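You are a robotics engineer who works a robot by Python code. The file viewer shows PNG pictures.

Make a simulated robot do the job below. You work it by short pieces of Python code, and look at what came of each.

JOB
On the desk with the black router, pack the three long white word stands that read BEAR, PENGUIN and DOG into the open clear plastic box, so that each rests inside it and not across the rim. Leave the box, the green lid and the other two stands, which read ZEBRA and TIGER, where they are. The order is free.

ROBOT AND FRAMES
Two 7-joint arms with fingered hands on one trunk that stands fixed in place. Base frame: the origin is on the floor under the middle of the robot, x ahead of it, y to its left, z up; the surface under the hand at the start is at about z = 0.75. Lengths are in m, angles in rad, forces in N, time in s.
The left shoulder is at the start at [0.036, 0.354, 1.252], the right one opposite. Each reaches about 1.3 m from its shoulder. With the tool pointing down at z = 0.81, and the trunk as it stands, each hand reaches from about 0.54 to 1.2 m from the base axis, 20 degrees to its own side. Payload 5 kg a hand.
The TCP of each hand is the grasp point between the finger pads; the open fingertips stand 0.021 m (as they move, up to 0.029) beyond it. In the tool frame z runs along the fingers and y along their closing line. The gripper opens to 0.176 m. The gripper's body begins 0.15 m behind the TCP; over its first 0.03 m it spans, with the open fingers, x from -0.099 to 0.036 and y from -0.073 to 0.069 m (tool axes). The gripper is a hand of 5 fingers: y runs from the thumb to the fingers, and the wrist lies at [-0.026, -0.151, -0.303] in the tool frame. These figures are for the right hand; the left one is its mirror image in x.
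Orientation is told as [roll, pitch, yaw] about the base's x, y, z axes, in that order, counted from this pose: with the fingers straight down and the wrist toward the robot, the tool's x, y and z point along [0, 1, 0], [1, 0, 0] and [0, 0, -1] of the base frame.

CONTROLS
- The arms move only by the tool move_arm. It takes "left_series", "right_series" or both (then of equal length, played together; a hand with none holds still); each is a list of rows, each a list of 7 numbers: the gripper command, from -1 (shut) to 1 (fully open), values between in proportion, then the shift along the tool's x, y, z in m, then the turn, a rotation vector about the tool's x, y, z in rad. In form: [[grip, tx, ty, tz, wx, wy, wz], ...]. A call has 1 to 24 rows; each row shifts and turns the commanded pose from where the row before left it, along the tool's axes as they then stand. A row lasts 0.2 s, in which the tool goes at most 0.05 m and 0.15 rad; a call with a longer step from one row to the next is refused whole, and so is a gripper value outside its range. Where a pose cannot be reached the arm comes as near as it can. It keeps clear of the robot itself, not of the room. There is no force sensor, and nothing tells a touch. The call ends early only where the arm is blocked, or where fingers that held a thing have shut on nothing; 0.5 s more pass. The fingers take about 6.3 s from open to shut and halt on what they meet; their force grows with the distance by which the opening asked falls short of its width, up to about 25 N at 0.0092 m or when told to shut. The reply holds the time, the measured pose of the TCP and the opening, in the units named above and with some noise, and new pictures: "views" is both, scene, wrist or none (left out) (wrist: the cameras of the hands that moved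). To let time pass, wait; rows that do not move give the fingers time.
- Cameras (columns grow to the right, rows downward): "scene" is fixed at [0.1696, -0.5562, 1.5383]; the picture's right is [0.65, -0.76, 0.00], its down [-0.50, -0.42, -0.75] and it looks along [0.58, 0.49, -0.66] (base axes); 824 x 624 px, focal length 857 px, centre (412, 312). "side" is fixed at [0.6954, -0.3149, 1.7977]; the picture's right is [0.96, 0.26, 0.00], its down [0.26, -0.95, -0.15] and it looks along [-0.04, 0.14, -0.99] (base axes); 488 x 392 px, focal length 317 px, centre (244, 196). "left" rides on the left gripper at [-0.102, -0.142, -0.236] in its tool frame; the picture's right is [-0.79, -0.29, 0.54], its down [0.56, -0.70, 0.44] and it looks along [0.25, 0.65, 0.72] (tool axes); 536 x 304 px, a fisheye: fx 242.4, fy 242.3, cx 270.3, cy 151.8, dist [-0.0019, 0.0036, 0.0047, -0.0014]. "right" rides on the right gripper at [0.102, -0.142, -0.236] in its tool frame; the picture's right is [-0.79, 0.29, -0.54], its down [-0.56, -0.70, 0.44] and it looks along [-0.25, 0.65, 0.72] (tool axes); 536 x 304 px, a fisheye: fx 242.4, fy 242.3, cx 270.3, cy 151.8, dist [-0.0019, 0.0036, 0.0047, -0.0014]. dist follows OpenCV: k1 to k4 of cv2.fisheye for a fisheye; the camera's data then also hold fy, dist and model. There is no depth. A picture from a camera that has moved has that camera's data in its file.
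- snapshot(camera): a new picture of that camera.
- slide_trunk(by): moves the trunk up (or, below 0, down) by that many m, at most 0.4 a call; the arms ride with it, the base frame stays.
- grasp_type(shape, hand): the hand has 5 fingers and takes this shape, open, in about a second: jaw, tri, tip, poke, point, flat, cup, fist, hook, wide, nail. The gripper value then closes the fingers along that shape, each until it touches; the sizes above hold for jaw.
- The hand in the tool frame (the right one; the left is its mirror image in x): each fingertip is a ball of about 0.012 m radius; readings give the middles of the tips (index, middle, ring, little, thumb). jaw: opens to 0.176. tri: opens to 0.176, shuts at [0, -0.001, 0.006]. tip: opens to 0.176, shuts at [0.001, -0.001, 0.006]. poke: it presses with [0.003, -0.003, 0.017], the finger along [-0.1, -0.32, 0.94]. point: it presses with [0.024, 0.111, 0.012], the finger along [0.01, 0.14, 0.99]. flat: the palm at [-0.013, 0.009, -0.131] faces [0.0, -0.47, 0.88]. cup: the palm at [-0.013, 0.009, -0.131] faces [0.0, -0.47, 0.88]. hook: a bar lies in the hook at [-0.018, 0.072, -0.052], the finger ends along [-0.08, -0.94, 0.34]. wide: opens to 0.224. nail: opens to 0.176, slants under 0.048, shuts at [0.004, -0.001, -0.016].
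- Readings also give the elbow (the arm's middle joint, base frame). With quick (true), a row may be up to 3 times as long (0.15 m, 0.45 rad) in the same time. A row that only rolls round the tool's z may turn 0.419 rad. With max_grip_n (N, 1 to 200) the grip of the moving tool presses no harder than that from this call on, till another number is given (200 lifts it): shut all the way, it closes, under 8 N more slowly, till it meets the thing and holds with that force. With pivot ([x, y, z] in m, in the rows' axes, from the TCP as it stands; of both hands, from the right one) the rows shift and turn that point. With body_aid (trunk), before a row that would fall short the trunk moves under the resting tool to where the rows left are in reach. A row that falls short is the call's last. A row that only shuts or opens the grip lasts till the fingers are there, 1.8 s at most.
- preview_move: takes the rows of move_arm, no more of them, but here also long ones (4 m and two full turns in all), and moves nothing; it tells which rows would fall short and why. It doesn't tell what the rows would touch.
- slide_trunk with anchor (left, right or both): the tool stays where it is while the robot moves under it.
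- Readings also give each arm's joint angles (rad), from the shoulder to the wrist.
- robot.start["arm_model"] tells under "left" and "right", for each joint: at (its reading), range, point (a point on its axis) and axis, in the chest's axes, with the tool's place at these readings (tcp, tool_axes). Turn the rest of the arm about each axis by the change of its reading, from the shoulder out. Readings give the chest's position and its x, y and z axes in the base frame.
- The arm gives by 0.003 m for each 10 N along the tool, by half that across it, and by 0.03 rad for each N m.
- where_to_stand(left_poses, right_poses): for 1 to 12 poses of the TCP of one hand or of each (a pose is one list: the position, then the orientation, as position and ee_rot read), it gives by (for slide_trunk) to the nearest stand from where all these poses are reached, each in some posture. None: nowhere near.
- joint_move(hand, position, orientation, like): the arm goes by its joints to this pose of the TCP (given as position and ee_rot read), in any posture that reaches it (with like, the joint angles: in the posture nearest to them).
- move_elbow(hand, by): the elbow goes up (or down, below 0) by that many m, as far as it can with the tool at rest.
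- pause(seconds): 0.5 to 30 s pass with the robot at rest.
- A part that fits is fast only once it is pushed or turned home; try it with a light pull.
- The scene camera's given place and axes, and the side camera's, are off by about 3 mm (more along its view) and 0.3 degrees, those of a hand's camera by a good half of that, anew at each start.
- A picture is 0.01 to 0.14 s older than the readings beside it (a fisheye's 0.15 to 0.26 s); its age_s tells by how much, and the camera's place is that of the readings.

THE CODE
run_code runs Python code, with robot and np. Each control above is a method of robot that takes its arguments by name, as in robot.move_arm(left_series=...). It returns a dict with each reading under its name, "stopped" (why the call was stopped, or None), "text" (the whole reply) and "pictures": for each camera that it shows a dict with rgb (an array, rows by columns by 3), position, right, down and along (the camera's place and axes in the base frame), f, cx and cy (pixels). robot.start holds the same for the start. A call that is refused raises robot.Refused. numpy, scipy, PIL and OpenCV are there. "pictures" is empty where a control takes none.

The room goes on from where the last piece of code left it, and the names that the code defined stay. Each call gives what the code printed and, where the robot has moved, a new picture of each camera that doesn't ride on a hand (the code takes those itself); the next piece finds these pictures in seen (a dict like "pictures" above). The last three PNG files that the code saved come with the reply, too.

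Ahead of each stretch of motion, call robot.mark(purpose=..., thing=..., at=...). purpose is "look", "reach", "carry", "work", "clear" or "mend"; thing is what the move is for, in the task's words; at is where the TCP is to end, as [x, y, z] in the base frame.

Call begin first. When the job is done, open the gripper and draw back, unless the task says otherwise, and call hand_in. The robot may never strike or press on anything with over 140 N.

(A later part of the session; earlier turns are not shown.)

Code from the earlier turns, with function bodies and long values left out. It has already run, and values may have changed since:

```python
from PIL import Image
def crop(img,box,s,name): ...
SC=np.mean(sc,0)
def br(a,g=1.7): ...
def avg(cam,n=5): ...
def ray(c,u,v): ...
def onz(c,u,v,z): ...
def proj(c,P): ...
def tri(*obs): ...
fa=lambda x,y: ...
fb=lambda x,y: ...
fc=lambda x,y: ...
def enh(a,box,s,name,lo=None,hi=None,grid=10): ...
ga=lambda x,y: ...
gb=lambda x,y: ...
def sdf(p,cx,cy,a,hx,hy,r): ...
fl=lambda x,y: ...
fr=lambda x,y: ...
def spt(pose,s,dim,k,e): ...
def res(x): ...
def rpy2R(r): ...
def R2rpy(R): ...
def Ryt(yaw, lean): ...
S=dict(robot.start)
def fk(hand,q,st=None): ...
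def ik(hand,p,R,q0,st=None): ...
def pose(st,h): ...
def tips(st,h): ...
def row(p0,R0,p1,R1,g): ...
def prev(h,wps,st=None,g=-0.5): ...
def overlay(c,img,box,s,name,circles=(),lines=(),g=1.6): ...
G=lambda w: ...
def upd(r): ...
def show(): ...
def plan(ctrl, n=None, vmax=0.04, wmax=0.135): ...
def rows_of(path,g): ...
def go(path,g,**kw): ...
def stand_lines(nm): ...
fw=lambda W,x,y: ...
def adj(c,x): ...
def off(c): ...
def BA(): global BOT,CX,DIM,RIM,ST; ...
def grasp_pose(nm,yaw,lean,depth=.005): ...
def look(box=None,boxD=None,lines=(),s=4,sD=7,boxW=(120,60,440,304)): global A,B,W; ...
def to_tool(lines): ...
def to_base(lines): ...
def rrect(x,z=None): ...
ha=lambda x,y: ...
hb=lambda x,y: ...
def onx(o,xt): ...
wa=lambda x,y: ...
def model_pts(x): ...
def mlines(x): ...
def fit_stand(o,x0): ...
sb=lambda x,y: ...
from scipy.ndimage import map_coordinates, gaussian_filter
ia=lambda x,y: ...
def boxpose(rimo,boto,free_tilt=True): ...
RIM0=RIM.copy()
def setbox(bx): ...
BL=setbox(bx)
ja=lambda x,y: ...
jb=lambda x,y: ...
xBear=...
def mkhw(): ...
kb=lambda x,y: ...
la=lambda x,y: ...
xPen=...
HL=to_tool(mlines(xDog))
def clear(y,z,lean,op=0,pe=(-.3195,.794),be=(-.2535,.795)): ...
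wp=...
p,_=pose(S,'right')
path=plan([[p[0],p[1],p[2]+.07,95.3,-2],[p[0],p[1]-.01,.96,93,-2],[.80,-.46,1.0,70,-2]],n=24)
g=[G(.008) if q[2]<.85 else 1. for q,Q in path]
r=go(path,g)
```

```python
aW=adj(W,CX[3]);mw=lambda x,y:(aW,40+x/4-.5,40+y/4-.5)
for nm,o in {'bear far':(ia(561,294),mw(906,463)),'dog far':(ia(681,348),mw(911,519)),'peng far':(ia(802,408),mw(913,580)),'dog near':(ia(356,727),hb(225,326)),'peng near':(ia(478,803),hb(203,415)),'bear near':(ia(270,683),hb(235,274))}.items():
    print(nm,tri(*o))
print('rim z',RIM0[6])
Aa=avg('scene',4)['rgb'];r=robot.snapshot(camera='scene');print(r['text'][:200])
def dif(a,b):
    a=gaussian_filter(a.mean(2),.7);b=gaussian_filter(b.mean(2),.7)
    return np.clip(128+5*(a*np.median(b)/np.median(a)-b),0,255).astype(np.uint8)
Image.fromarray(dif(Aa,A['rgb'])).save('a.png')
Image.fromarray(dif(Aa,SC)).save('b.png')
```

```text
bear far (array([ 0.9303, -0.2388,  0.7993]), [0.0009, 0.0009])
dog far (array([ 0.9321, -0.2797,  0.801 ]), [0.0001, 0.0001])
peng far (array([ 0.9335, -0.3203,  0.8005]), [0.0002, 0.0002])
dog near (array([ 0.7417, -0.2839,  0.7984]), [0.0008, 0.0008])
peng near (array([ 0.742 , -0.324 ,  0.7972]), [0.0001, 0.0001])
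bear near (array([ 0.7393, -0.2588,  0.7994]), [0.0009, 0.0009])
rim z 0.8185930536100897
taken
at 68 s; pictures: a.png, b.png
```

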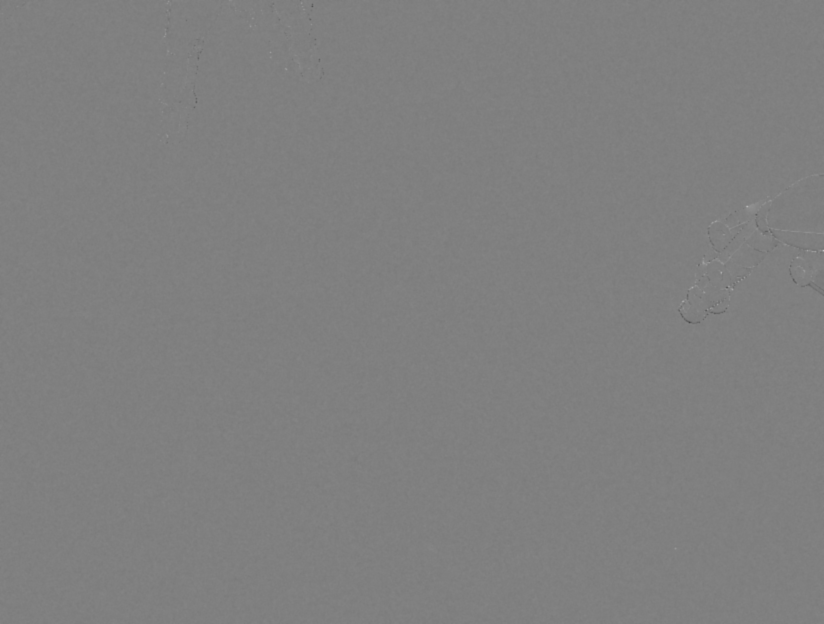

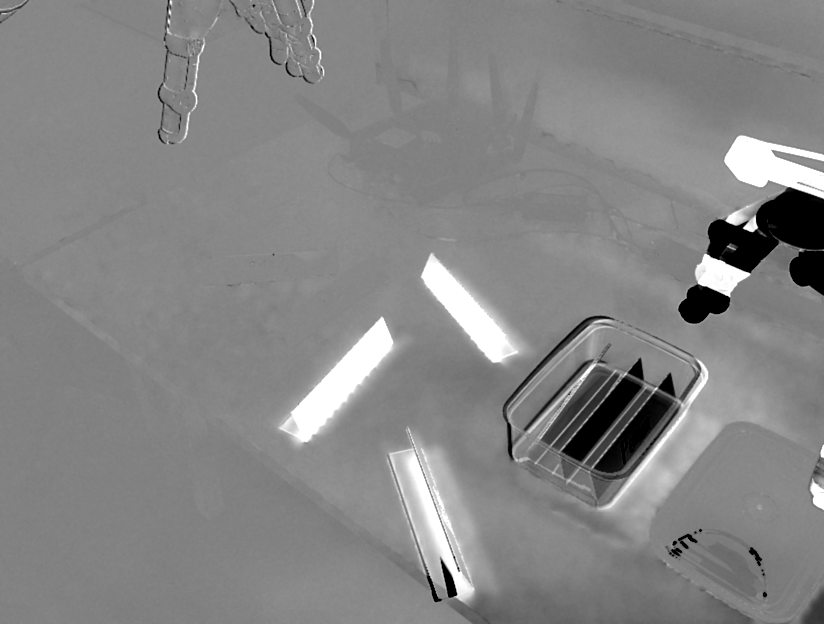

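Request:
hand_in()

```text
Handed in.
```

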